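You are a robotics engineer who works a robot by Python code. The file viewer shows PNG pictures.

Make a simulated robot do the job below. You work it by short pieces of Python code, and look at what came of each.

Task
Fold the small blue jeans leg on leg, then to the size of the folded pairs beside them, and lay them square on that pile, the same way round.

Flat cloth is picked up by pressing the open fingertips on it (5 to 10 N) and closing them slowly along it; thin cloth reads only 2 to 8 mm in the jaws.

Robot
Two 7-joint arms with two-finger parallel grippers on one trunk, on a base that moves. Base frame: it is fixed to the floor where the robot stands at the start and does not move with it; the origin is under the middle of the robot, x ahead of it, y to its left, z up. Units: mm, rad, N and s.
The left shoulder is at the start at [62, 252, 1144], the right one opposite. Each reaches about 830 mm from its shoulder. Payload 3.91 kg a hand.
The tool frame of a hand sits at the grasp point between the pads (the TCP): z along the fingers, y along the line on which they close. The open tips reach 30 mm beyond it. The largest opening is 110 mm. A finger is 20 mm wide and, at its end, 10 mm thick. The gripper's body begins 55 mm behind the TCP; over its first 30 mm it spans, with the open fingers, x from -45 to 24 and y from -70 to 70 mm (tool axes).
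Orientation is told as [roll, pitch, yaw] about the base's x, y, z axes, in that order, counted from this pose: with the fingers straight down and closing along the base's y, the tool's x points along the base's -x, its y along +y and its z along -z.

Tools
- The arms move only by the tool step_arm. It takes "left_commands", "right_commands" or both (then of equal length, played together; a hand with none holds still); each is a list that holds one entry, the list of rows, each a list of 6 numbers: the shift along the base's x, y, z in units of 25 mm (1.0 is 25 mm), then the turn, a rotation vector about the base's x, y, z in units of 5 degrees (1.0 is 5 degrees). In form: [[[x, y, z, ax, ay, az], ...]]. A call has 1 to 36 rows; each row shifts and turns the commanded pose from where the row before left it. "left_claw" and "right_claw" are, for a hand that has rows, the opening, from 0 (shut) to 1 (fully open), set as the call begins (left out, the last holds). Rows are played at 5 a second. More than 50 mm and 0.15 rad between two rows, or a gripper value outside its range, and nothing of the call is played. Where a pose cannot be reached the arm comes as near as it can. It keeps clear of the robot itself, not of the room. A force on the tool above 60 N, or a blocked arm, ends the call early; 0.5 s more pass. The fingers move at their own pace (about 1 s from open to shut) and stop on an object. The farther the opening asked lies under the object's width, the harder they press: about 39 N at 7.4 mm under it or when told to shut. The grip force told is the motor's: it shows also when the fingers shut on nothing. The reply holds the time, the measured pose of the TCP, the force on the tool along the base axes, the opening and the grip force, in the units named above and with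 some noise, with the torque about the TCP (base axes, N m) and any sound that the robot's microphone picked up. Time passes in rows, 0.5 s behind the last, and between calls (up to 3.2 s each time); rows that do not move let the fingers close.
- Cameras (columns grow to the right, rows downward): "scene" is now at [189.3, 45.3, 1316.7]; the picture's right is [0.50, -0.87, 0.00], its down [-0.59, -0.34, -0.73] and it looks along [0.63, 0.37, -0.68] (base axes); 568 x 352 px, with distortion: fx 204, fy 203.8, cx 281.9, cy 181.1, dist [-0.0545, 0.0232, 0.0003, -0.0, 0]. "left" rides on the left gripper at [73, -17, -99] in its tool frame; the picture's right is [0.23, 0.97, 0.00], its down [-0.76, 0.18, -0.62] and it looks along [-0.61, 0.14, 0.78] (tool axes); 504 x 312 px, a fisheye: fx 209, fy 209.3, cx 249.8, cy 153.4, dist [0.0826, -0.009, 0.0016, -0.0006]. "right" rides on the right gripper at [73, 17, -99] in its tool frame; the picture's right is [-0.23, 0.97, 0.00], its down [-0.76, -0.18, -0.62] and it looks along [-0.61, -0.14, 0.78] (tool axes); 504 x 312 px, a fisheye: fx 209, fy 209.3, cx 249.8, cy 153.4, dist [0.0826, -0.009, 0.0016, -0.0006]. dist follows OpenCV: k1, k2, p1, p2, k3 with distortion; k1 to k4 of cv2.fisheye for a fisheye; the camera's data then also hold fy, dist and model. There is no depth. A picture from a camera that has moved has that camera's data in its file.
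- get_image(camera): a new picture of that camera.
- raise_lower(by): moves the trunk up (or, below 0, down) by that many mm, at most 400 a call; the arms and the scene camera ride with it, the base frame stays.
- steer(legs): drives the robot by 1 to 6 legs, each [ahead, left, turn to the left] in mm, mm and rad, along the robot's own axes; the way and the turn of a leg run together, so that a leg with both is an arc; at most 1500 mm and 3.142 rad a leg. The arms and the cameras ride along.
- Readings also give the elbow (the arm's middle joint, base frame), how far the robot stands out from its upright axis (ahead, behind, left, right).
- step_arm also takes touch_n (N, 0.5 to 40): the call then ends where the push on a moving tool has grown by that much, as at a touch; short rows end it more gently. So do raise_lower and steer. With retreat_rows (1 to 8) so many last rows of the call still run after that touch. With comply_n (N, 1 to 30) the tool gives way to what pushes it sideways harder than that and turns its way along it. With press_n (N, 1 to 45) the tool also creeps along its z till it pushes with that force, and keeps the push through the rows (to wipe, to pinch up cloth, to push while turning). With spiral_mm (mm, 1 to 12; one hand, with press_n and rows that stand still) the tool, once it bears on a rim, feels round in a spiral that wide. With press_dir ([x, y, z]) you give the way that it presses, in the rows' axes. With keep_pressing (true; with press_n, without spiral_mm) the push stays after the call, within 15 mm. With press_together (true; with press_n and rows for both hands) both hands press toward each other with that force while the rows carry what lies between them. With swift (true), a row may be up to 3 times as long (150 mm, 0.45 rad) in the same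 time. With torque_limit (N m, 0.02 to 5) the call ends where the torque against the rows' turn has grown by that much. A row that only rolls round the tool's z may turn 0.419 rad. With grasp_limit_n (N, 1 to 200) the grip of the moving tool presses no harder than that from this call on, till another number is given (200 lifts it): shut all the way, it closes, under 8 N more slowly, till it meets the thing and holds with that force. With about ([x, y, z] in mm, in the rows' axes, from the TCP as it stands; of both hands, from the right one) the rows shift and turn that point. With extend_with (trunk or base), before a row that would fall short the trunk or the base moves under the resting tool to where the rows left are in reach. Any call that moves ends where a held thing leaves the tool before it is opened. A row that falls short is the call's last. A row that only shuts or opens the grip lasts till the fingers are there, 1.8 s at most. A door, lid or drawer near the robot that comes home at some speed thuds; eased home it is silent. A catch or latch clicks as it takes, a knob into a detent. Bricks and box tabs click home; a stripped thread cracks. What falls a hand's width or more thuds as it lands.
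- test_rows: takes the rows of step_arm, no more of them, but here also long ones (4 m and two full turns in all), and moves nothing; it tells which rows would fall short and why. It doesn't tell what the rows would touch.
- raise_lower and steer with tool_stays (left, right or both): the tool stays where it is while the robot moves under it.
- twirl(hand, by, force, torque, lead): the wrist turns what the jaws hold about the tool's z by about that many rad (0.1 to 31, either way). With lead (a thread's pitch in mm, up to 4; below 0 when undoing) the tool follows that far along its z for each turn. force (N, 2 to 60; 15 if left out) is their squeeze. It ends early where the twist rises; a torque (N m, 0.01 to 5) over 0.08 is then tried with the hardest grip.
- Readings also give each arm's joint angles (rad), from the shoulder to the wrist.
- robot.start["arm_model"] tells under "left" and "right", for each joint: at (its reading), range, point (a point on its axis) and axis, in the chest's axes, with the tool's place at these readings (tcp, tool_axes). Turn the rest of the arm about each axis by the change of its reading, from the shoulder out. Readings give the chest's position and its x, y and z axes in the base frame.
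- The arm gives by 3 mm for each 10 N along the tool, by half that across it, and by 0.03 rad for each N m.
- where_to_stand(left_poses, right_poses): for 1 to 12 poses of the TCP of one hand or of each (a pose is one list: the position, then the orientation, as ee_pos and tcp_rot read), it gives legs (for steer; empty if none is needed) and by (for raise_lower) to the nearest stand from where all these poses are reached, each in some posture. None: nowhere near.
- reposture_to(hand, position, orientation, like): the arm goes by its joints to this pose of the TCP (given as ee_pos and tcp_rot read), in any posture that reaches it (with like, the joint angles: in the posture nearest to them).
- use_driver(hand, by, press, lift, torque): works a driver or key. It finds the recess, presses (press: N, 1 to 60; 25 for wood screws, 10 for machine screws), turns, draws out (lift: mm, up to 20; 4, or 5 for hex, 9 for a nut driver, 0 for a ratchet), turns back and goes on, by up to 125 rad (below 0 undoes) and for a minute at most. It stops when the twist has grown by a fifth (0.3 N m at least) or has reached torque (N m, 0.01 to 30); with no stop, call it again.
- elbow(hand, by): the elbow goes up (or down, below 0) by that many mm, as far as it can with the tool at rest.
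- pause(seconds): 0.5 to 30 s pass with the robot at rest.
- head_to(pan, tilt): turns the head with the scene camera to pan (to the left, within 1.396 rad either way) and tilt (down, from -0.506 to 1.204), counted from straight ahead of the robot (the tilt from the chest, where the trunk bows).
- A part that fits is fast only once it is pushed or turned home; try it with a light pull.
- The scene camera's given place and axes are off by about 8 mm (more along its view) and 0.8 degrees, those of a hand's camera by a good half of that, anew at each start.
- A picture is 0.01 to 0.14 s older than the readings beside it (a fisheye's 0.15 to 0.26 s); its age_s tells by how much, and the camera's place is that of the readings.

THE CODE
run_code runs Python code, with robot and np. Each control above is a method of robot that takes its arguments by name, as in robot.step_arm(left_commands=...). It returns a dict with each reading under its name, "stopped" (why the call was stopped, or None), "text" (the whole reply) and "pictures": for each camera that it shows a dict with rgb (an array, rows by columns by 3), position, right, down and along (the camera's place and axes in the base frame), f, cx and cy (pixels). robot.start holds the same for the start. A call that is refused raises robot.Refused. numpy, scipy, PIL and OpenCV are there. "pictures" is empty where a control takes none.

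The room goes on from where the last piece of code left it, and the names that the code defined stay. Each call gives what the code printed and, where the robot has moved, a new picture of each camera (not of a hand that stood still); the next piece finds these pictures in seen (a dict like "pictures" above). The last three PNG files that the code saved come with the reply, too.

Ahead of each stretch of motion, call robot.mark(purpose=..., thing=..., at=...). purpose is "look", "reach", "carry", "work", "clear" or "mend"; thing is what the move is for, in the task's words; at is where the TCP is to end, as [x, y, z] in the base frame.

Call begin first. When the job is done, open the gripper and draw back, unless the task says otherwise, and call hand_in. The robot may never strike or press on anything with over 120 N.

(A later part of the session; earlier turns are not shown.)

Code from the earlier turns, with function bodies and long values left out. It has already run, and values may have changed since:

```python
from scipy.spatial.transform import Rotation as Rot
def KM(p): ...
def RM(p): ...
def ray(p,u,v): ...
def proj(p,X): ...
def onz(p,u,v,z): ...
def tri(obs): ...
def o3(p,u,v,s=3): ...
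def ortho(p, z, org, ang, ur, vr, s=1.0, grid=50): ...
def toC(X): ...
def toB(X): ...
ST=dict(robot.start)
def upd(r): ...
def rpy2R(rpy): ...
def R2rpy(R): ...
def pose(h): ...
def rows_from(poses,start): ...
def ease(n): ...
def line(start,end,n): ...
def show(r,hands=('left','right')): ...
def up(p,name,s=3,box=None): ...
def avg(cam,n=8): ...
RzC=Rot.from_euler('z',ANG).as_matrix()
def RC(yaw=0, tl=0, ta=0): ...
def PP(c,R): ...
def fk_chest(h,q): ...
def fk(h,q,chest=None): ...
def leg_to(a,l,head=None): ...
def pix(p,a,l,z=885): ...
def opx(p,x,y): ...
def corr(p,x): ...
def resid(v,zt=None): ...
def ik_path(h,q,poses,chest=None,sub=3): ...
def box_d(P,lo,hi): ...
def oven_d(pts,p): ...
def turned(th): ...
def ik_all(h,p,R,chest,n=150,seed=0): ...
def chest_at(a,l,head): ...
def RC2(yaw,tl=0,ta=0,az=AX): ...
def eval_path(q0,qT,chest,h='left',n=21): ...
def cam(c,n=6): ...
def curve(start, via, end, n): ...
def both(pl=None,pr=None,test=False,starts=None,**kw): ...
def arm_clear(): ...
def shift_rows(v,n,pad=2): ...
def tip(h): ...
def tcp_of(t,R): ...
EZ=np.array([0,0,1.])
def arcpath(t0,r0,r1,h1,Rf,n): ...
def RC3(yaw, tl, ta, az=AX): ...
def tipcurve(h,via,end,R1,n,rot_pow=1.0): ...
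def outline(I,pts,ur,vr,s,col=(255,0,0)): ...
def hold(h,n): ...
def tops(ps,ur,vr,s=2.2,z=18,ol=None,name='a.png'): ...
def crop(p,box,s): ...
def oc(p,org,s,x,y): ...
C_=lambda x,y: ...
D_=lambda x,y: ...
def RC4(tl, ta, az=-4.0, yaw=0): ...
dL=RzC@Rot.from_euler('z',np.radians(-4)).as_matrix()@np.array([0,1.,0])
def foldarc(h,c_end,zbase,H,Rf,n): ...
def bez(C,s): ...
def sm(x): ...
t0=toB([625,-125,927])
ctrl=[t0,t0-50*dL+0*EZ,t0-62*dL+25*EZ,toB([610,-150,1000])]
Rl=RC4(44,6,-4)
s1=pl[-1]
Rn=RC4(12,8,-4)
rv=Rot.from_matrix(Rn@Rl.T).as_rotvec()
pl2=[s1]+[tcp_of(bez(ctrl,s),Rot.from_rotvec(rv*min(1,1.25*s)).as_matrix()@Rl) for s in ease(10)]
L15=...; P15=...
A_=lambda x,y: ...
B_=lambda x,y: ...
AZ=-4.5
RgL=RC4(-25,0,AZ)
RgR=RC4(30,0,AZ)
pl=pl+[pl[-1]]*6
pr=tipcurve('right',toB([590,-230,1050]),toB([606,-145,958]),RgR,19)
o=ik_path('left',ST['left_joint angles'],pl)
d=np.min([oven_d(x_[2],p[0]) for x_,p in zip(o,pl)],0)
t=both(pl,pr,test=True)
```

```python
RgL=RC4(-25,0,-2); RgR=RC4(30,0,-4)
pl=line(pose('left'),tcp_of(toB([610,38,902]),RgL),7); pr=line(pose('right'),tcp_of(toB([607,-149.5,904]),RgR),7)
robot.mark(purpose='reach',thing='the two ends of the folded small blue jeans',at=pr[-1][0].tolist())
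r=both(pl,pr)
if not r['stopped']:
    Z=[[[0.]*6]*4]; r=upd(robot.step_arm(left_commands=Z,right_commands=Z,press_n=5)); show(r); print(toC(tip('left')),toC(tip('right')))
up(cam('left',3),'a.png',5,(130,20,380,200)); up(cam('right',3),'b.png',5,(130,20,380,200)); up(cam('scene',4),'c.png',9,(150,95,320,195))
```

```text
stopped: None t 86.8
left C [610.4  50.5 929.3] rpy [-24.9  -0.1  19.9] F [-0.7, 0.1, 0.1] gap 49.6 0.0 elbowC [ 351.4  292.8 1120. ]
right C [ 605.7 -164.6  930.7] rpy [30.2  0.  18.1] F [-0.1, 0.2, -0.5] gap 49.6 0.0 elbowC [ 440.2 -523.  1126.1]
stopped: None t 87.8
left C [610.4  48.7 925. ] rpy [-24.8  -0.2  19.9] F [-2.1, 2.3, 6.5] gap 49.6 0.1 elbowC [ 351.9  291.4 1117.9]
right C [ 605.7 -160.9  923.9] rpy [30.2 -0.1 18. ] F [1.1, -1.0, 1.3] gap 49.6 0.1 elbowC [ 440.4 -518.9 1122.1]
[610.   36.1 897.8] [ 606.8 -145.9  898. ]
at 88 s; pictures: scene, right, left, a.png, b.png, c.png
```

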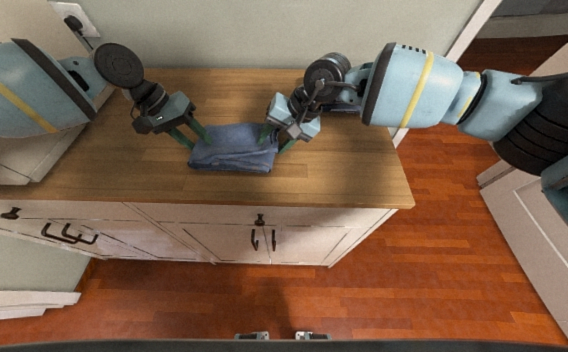

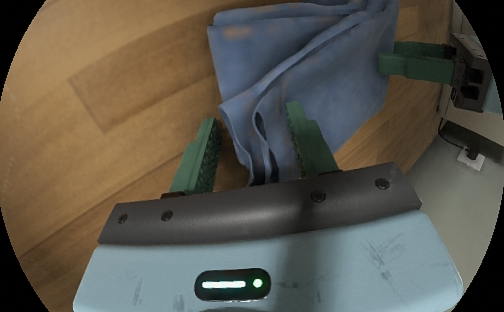

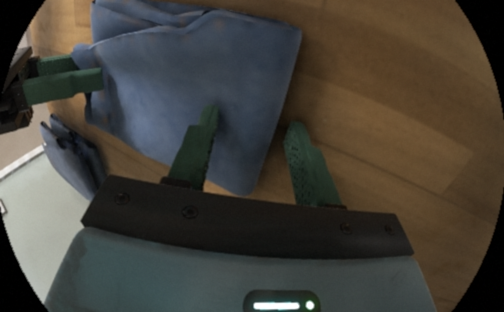

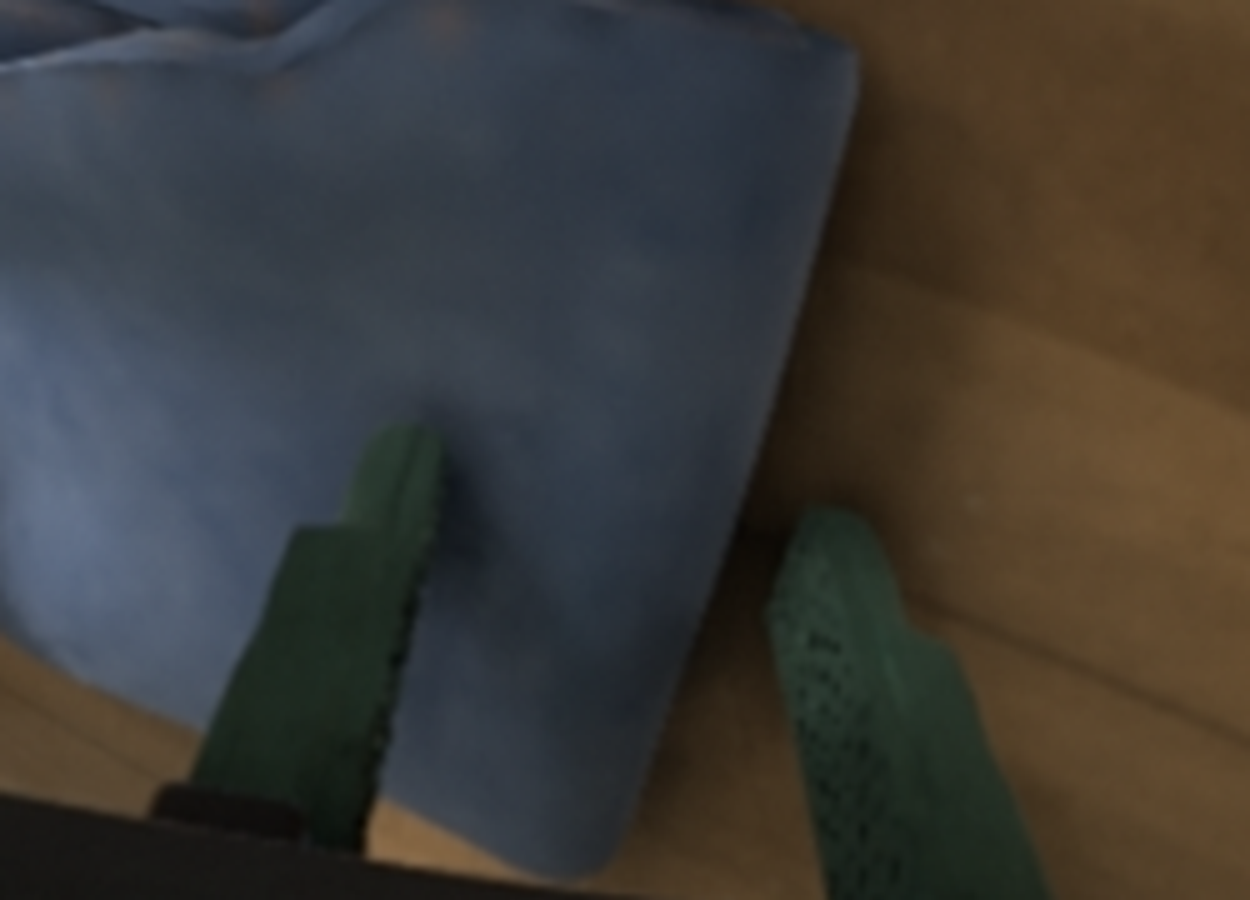

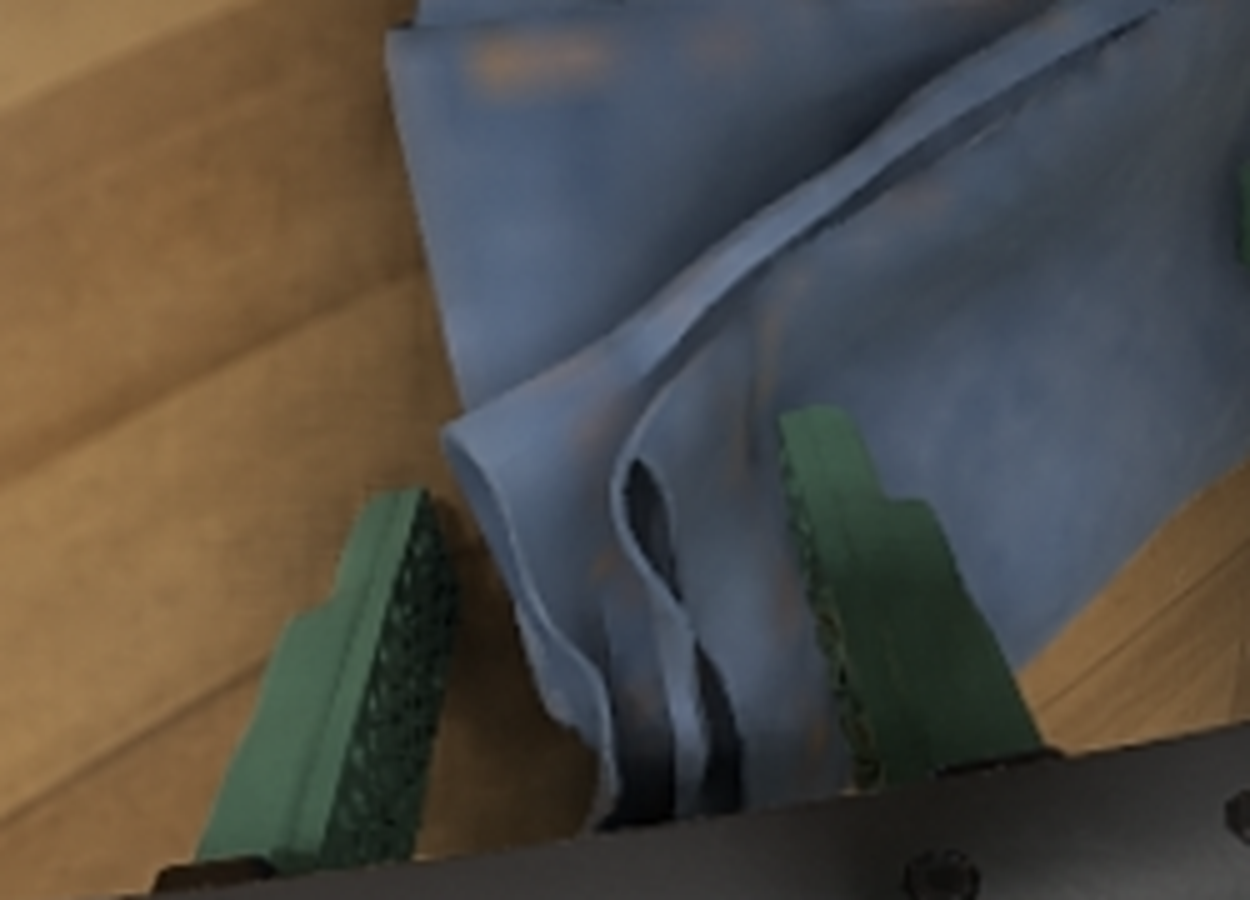

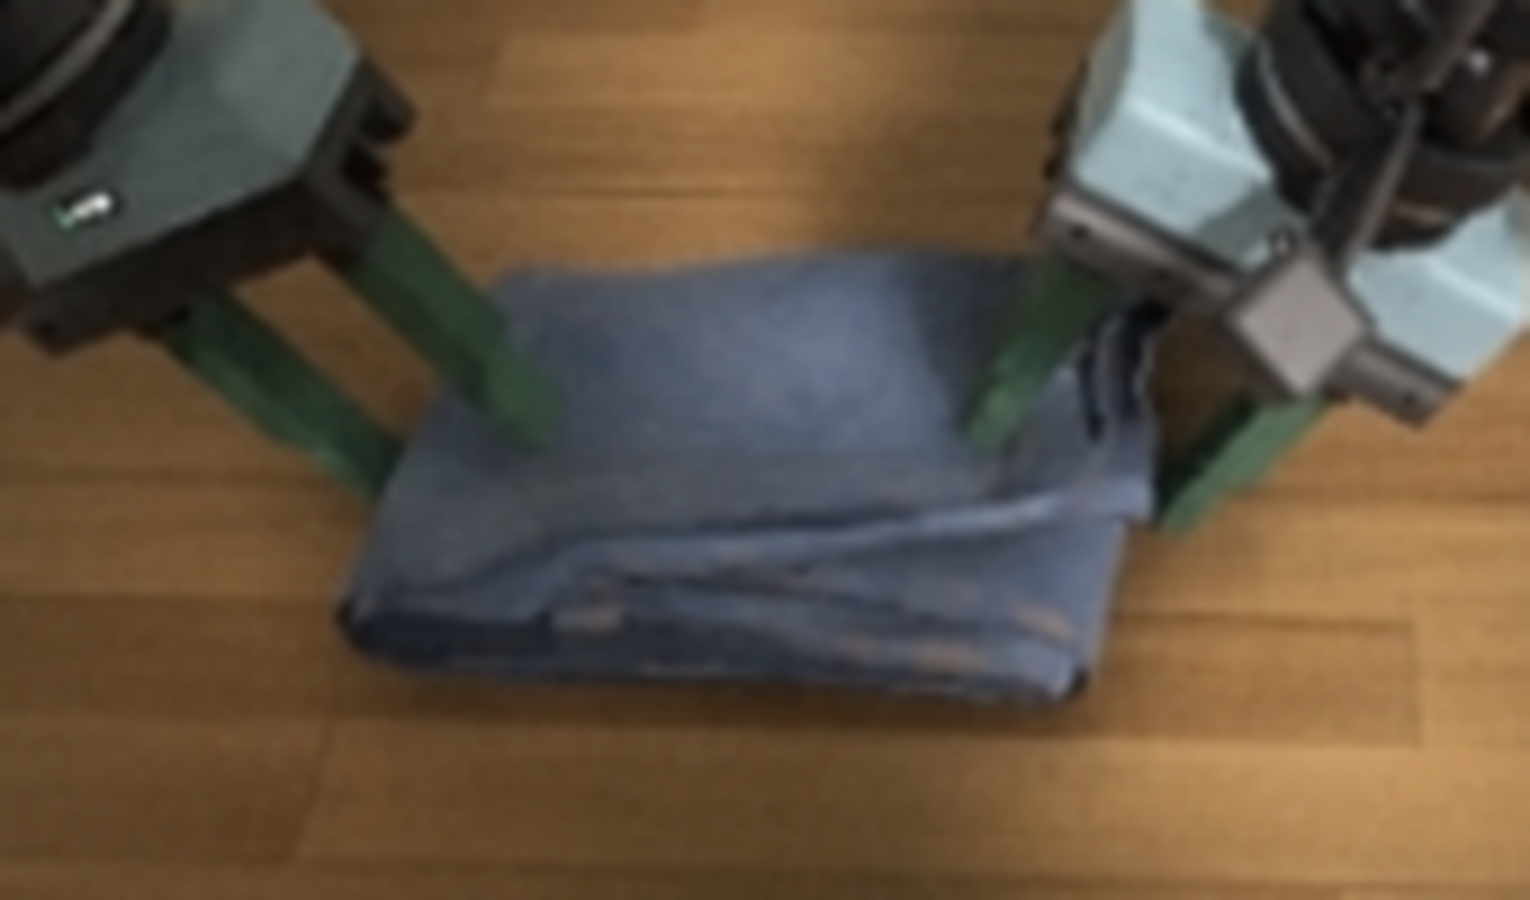

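```python
def scoop(h,ws,ths,az,sgn,ztab):
    # sgn +1: right hand (fingers point left), -1: left hand
    u=RzC@Rot.from_euler('z',np.radians(az)).as_matrix()@np.array([0,1.,0])*sgn
    t0=tip(h); w0=ST[h+'_finger_gap']; th0=np.radians(ths[0]); up_=t0+u*(w0/2)*np.cos(th0); out=[]
    for w,th in zip(ws,ths[1:]):
        c=up_-u*(w/2)*np.cos(np.radians(th)); c[2]=ztab+(w/2+10)*np.sin(np.radians(th)); out.append(tcp_of(c,RC4(sgn*th,0,az)))
    return out+[out[-1]]*3
pl=scoop('left',[39,30,22,15,11],[25,25,26,30,36,40],-2,-1,882.5)
pr=scoop('right',[39,30,23,18,17],[30,30,32,36,40,42],-4,1,879.5)
print(np.array([toC(p+30*R[:,2]) for p,R in pl]),np.array([toC(p+30*R[:,2]) for p,R in pr]))
robot.mark(purpose='work',thing='grip the two ends of the folded small blue jeans',at=pr[-1][0].tolist())
r=both(pl,pr,left_claw=0,right_claw=0,press_n=6,grasp_limit_n=22); print(toC(tip('left')),toC(tip('right')))
up(cam('left',3),'a.png',5,(130,20,380,200)); up(cam('right',3),'b.png',5,(130,20,380,200)); up(cam('scene',4),'c.png',9,(150,95,320,195))
```

```text
[[609.8  31.3 895. ]
 [609.7  27.1 893.5]
 [609.6  23.2 893. ]
 [609.4  19.7 892.8]
 [609.4  17.9 892.5]
 [609.4  17.9 892.5]
 [609.4  17.9 892.5]
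 [609.4  17.9 892.5]] [[ 607.1 -141.3  894.2]
 [ 607.4 -137.1  892.7]
 [ 607.7 -133.7  892.1]
 [ 607.8 -131.3  891.7]
 [ 607.9 -130.8  891.9]
 [ 607.9 -130.8  891.9]
 [ 607.9 -130.8  891.9]
 [ 607.9 -130.8  891.9]]
stopped: None t 90.2
left C [609.7  38.3 918.8] rpy [-40.3   0.2  20.1] F [-0.1, -0.1, 2.2] gap 10.4 19.7 elbowC [ 339.9  299.4 1089. ]
right C [ 606.4 -150.7  917.8] rpy [42.3  0.1 18.1] F [-0.1, -0.2, 3.7] gap 15.1 21.3 elbowC [ 431.4 -536.6 1088. ]
[609.   18.9 895.9] [ 607.7 -130.6  895.6]
at 91 s; pictures: scene, right, left, a.png, b.png, c.png
```

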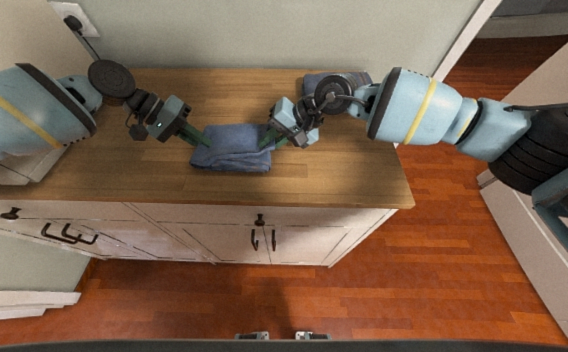

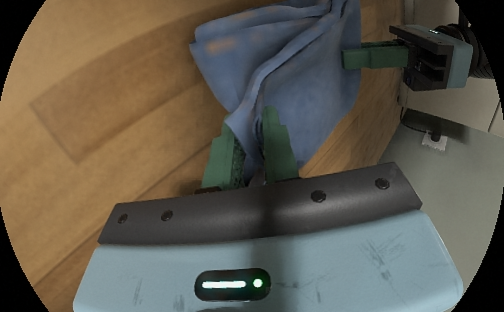

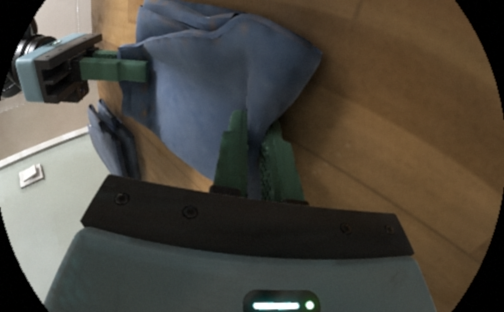

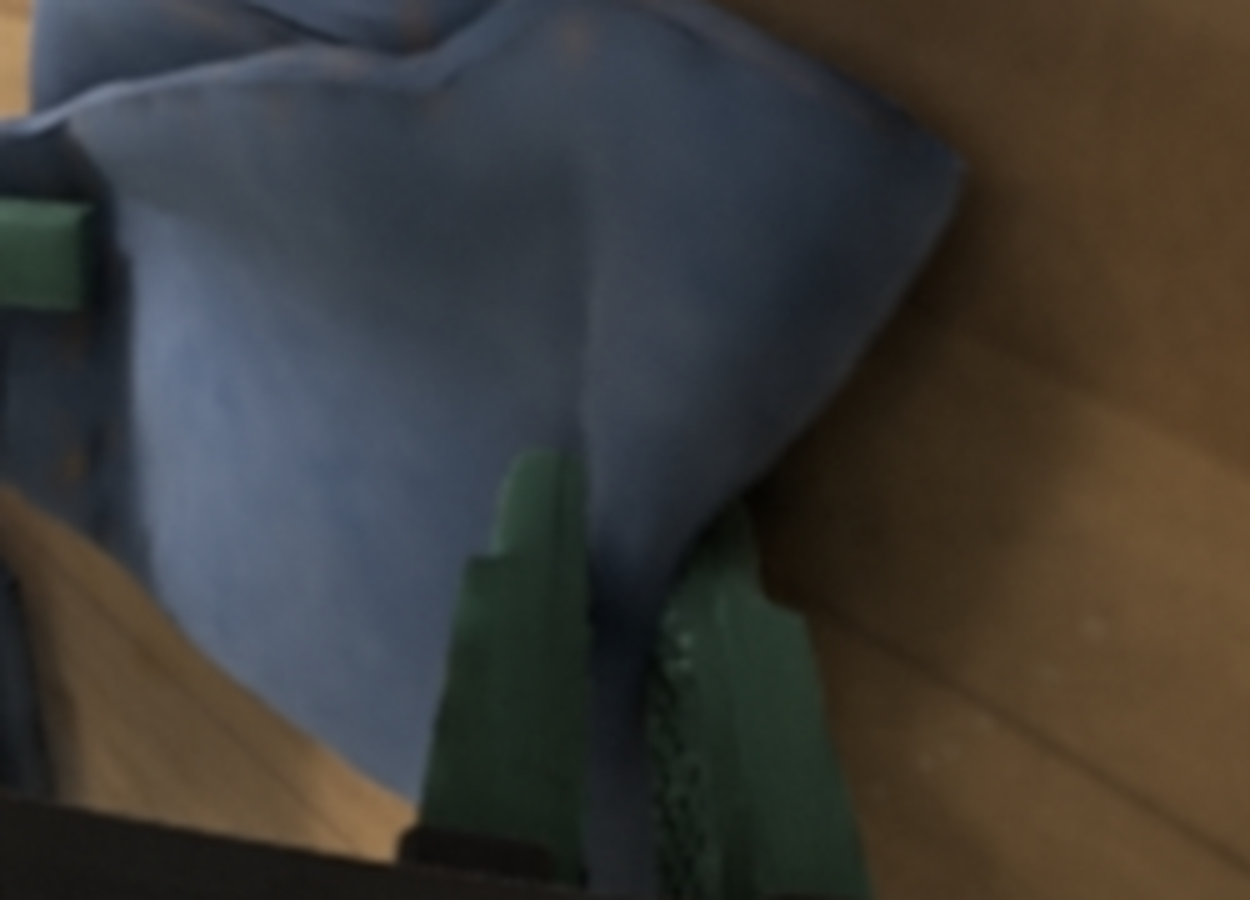

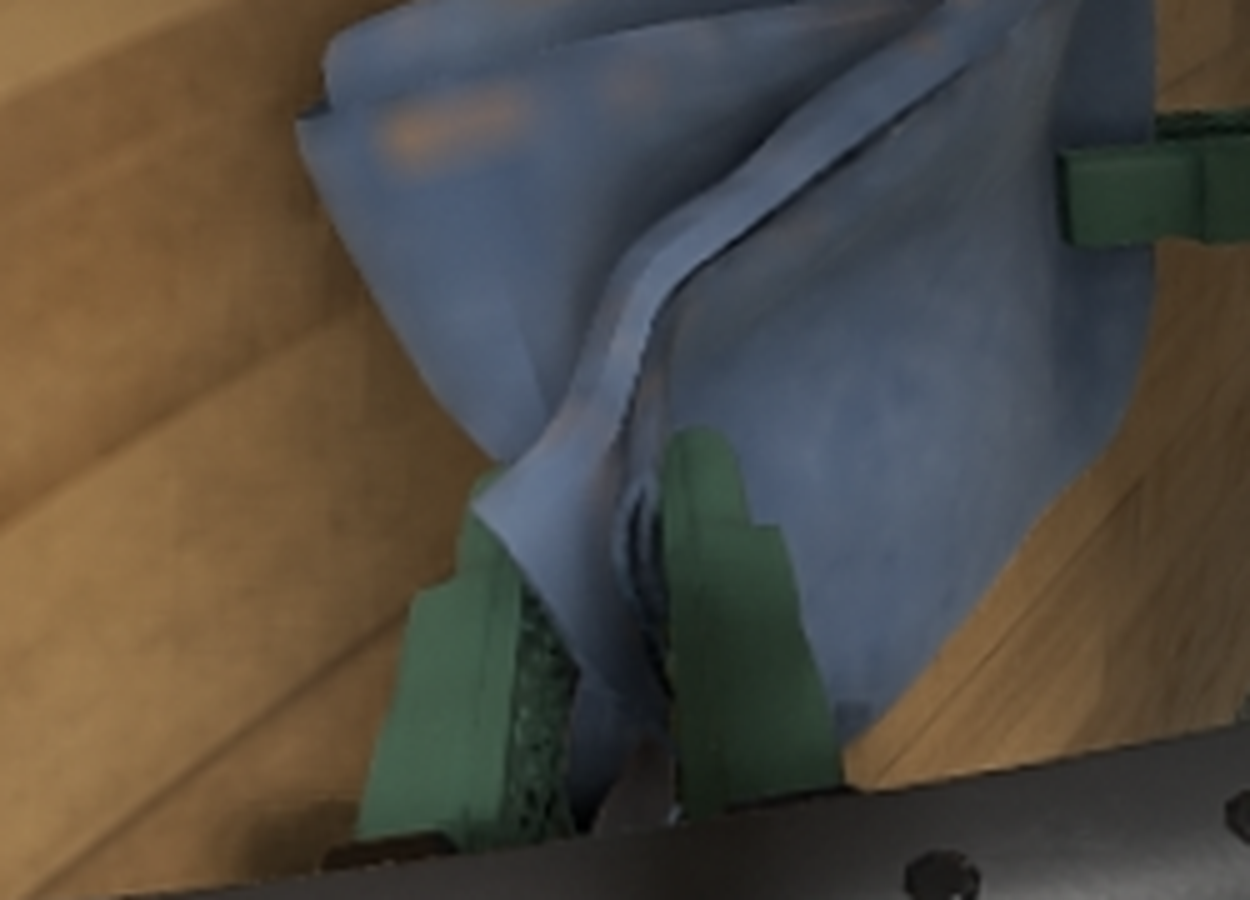

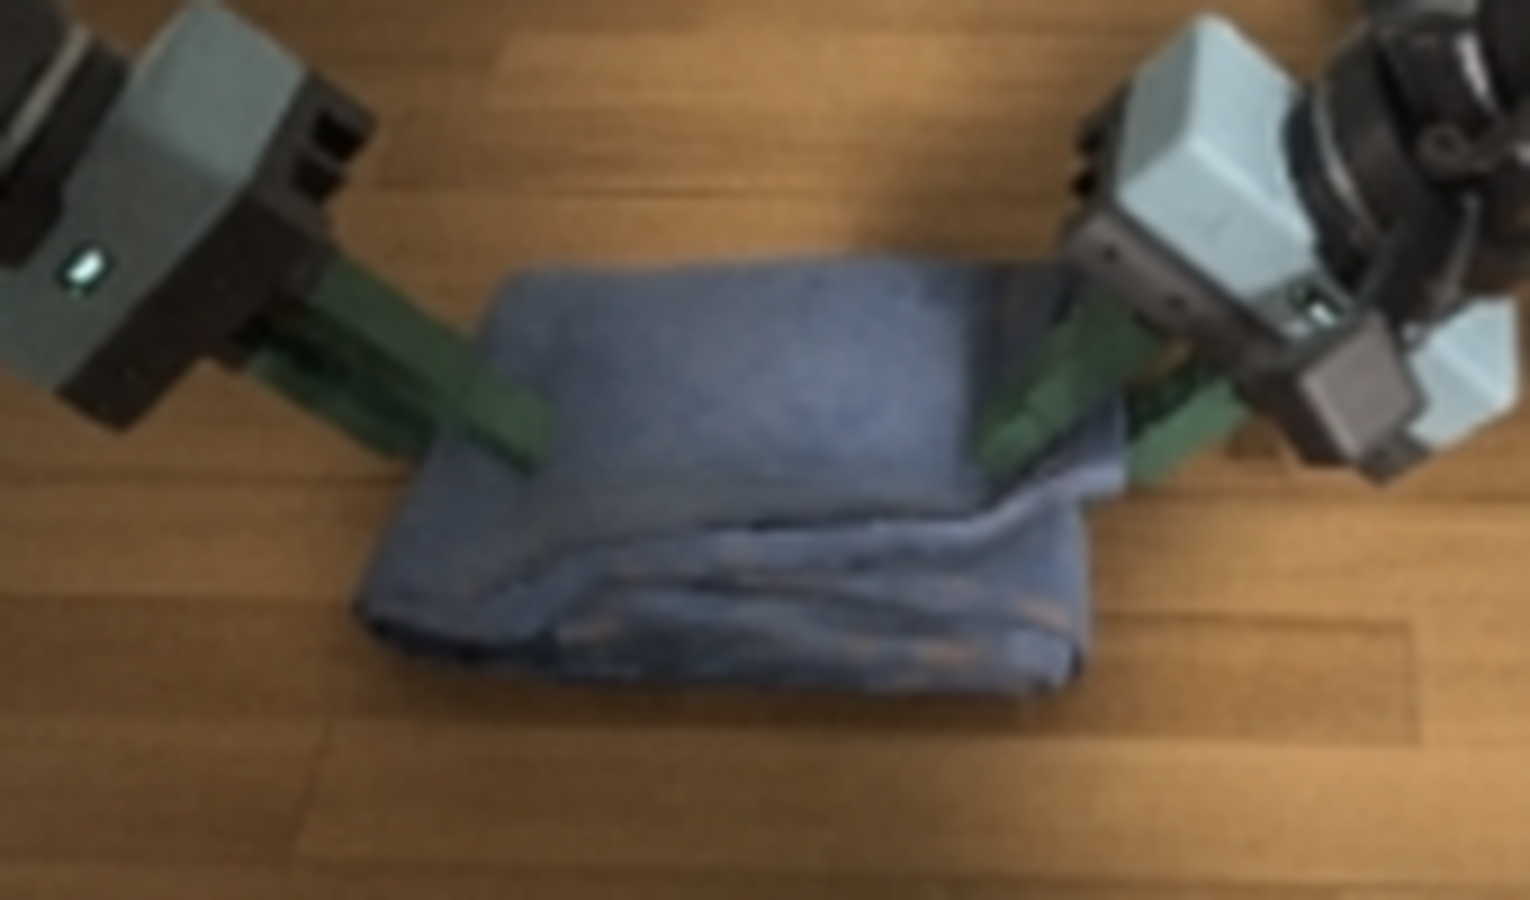

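```python
tl0,tr0=tip('left'),tip('right'); HALF=np.linalg.norm((tl0-tr0)[:2])/2; mid0=(tl0+tr0)/2
ax0=np.degrees(np.arctan2(-(toC(tl0)-toC(tr0))[0],(toC(tl0)-toC(tr0))[1])); print(HALF,ax0,toC(mid0))
def pair(mid,rot,thL,thR,half=None):
    half=HALF if half is None else half
    u=RzC@Rot.from_euler('z',np.radians(ax0+rot)).as_matrix()@np.array([0,1.,0])
    return tcp_of(mid+half*u,RC4(-thL,0,-2+rot)),tcp_of(mid-half*u,RC4(thR,0,-4+rot))
C=[mid0,mid0+95*EZ,toB([630,-120,1000]),toB([648,-184,1000])]
pp=[pair(bez(C,s),3*s,40+10*sm(2*s),42+8*sm(2*s)) for s in ease(15)]
pl=[p[0] for p in pp]; pr=[p[1] for p in pp]; t=both(pl,pr,test=True); print(t)
if 'every row' in t:
    robot.mark(purpose='carry',thing='folded small blue jeans to the pile',at=pr[-1][0].tolist())
    r=both(pl,pr); arm_clear(); print(toC(tip('left')),toC(tip('right')))
    up(cam('left',3),'a.png'); up(cam('right',3),'b.png'); up(cam('scene',4),'c.png',8,(190,55,390,190))
```

```text
74.74570821417457 -0.5032671891055851 [608.4 -55.8 895.8]
every row is in reach
stopped: None t 94.2
left C [ 645.   -87.4 1017.9] rpy [-49.8  -0.1  22.8] F [-0.1, -1.2, -0.9] gap 10.1 20.8 elbowC [ 392.7  237.3 1113.9]
right C [ 651.5 -281.9 1015.9] rpy [49.8  0.3 21.1] F [-0.7, 1.4, -1.6] gap 13.9 22.0 elbowC [ 402.2 -609.  1104.9]
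left q [ 1.92  0.61 -1.39  1.36  2.14 -1.11  0.6 ] oven [183.6 183.3 205.  342. ] right q [ 1.87  0.64 -1.33  1.38 -1.05  1.12 -2.51] chest [  94.7 -187.6 1150.7]
[ 645.4 -110.3  998.5] [ 651.8 -259.   996.5]
at 96 s; pictures: scene, right, left, a.png, b.png, c.png
```

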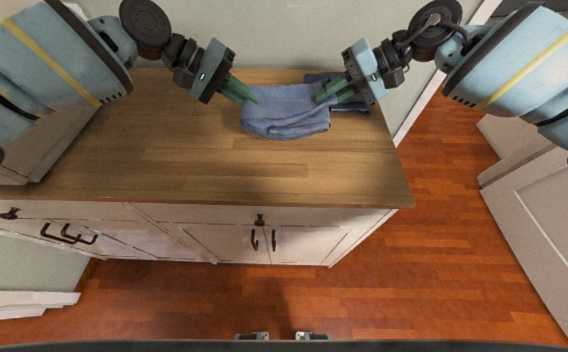

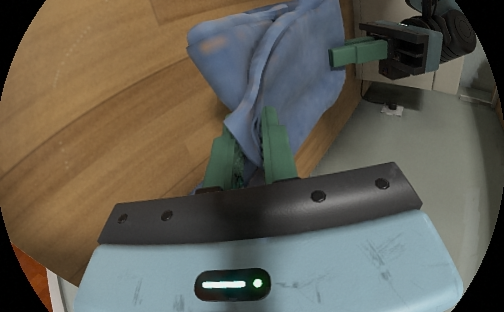

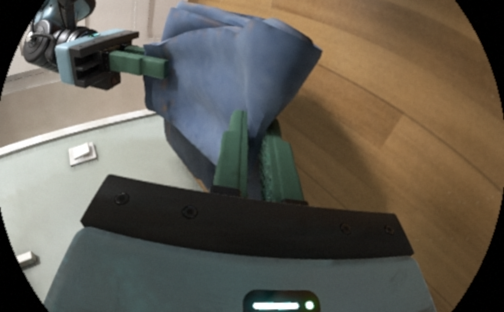

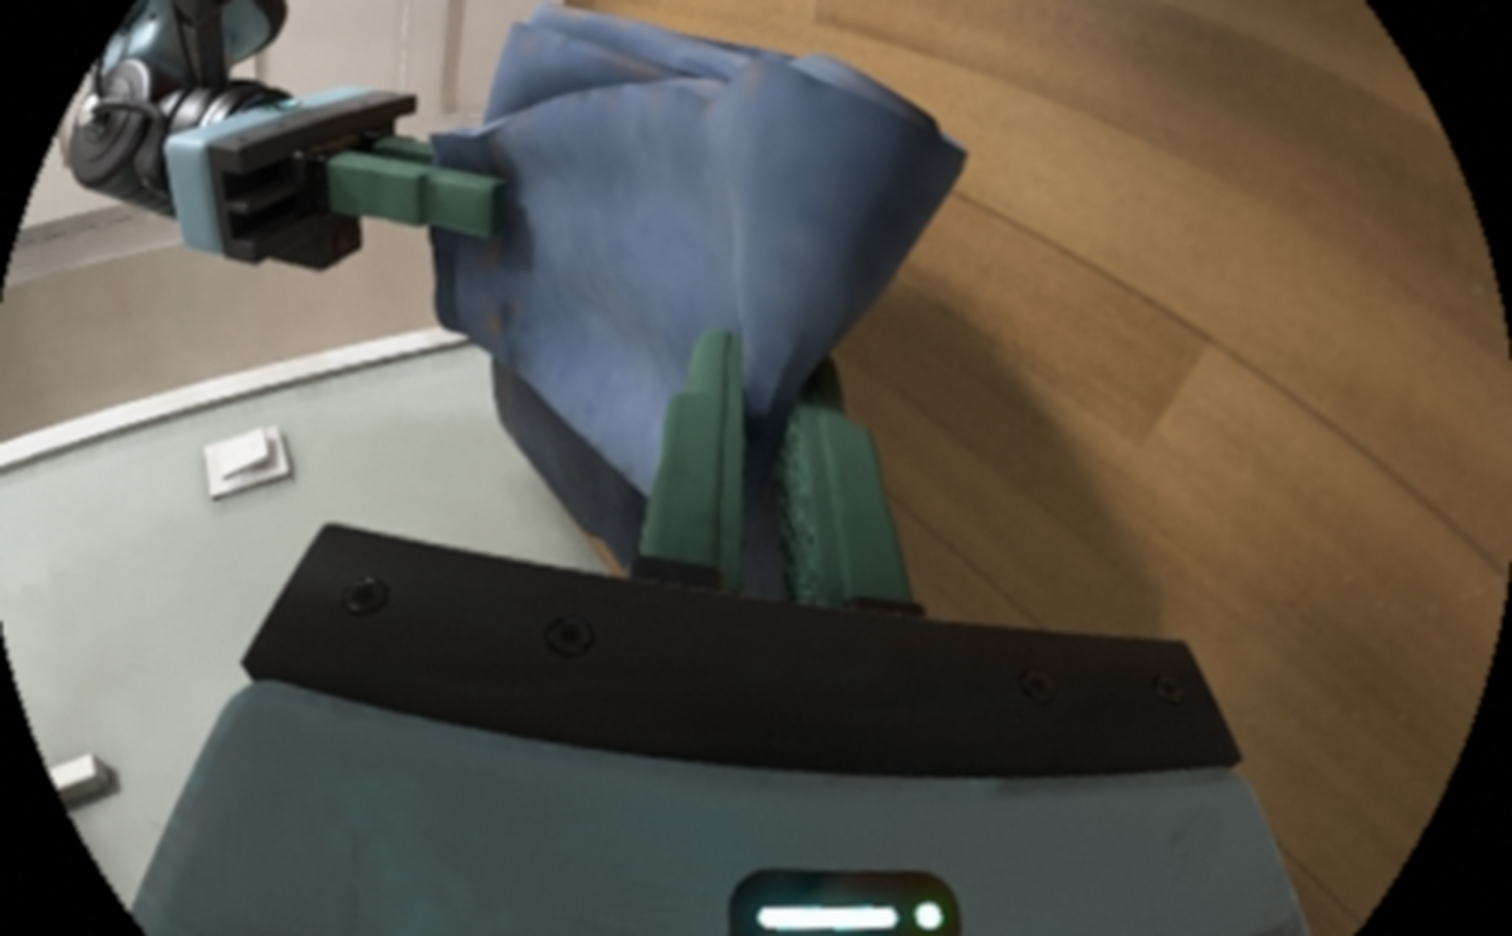

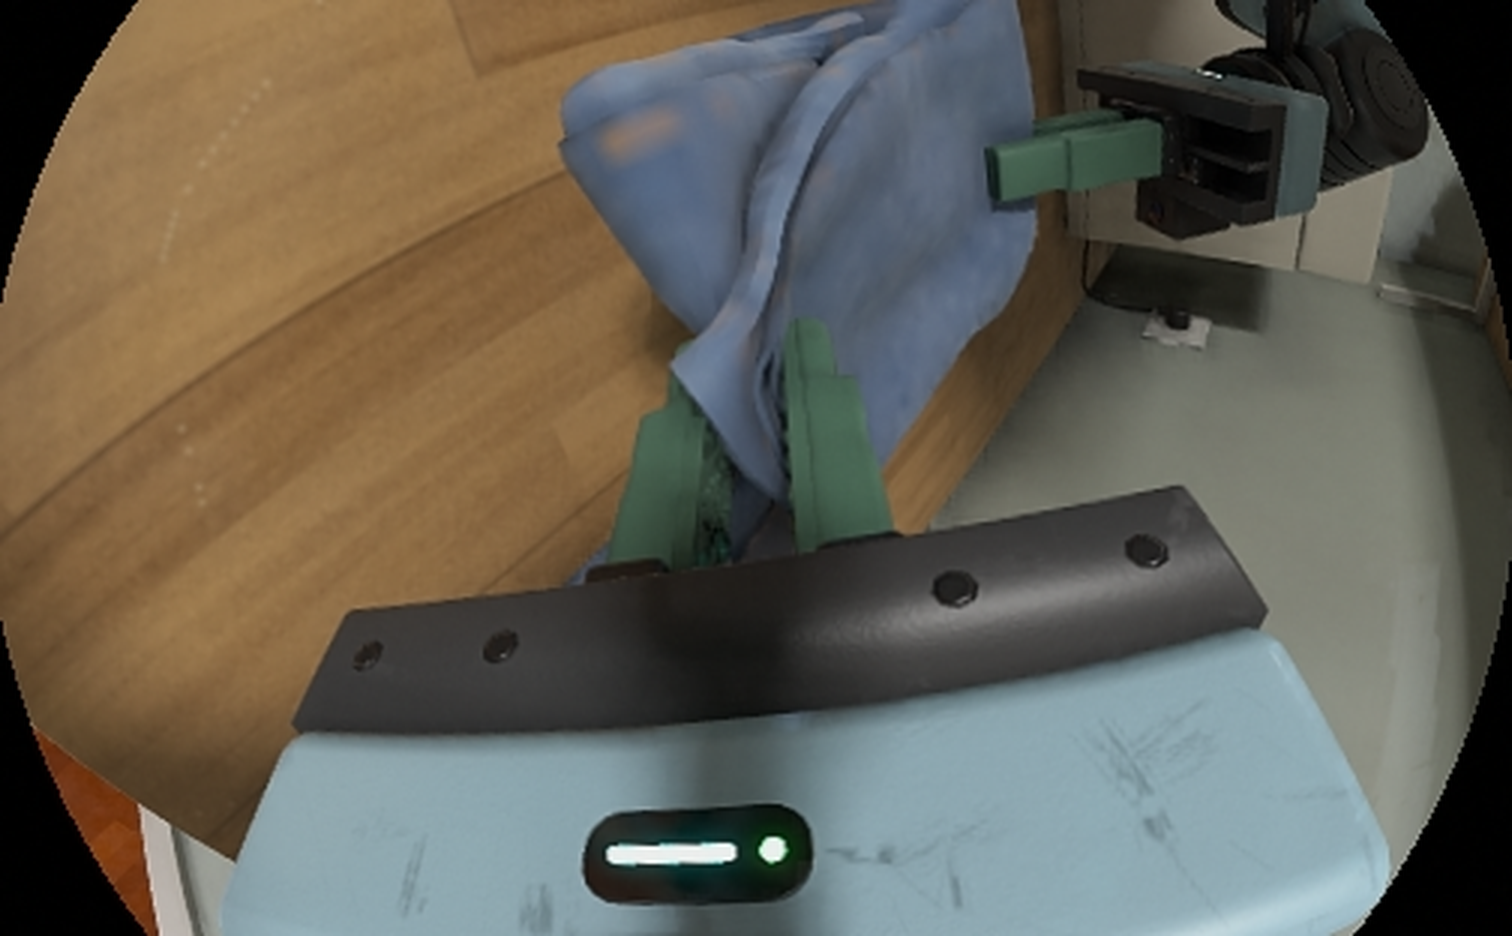

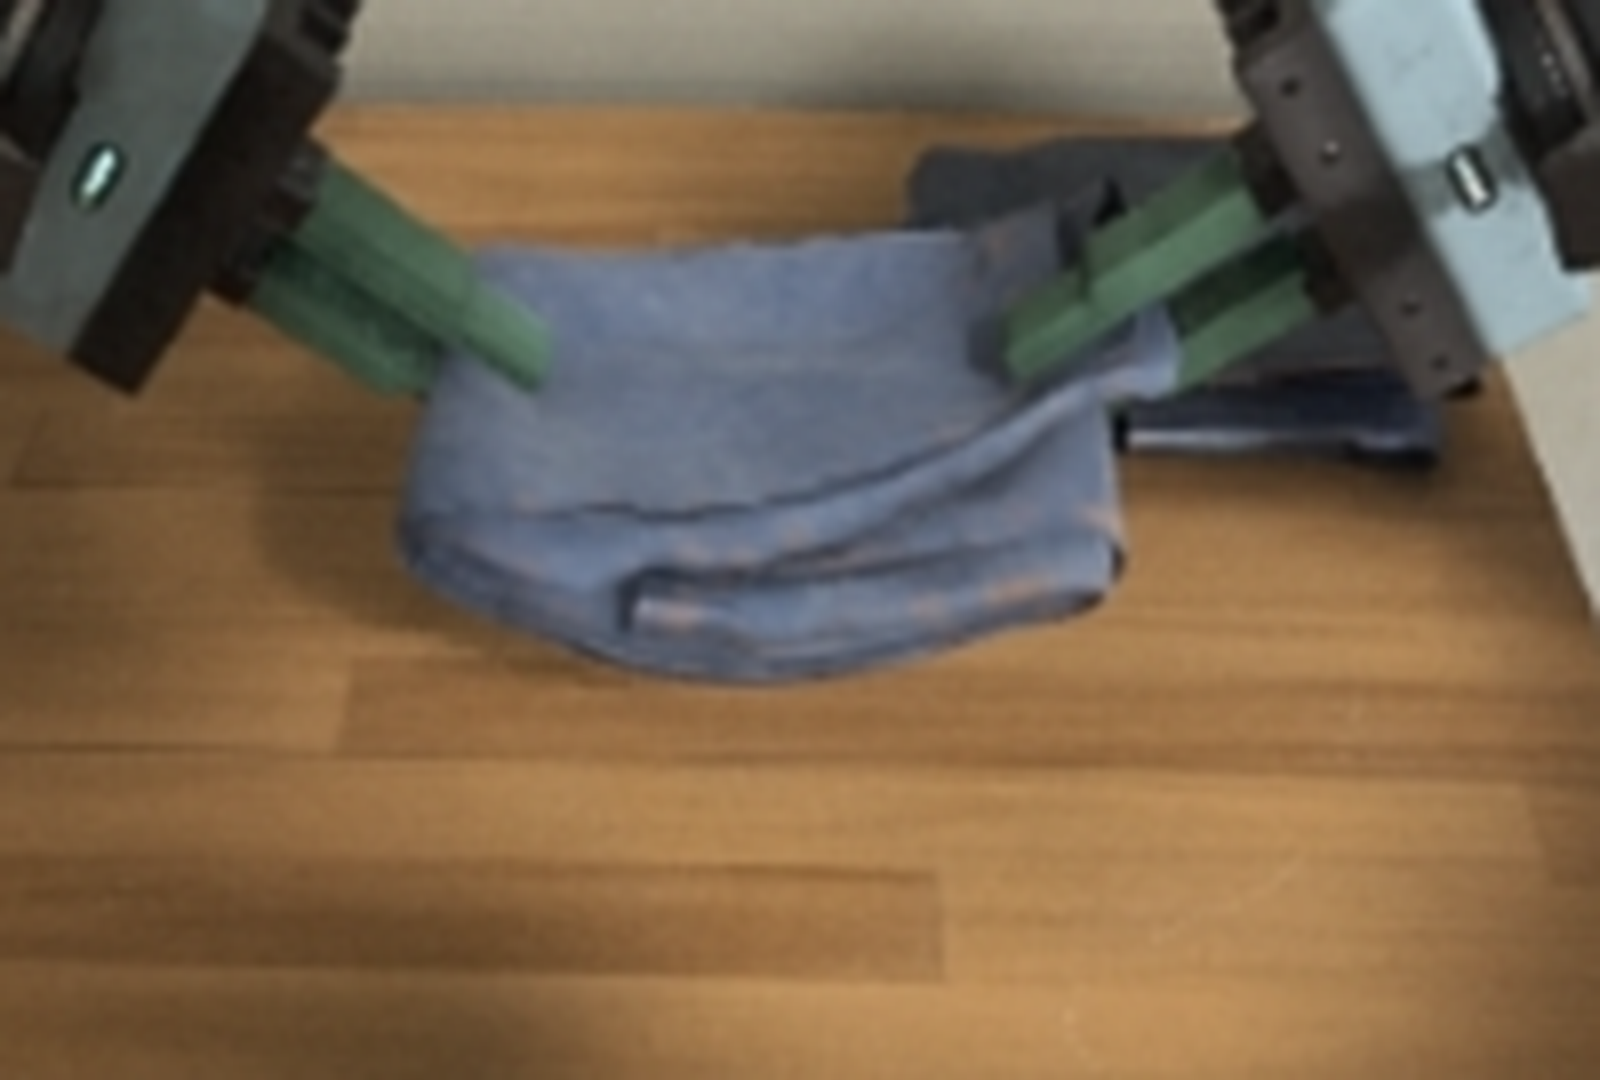

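```python
x,y,h=ST['robot x, y, heading']; lg=leg_to(156,-350,h); lg[2]=0.0; print(lg,np.degrees(h))
robot.mark(purpose='carry',thing='folded small blue jeans to the pile',at=toB([760,-445,1016]).tolist())
r=upd(robot.steer(legs=[lg])); show(r); x,y,h=r['robot x, y, heading']; print(toC([x,y,0]),np.degrees(h),toC(tip('left')),toC(tip('right')))
P17=cam('scene'); L17=cam('left',4); R17=cam('right',4); up(L17,'a.png'); up(R17,'b.png'); up(P17,'c.png',8,(190,55,390,190))
```

```text
[104.90019655025107, -164.48927318055917, 0.0] 22.803720246206765
stopped: None t 98.9
left C [ 754.6 -245.5 1017.8] rpy [-49.8  -0.1  23.2] F [0.1, -1.2, -1.0] gap 10.1 21.0 elbowC [ 499.5   77.7 1114.2]
right C [ 762.3 -440.  1016. ] rpy [49.8  0.3 21.5] F [-0.4, 1.3, -1.4] gap 13.9 21.8 elbowC [ 515.5 -769.  1105. ]
[ 157.3 -352.4    0. ] 23.605861159389917 [ 755.1 -268.4  998.4] [ 762.4 -417.1  996.6]
at 100 s; pictures: scene, right, left, a.png, b.png, c.png
```

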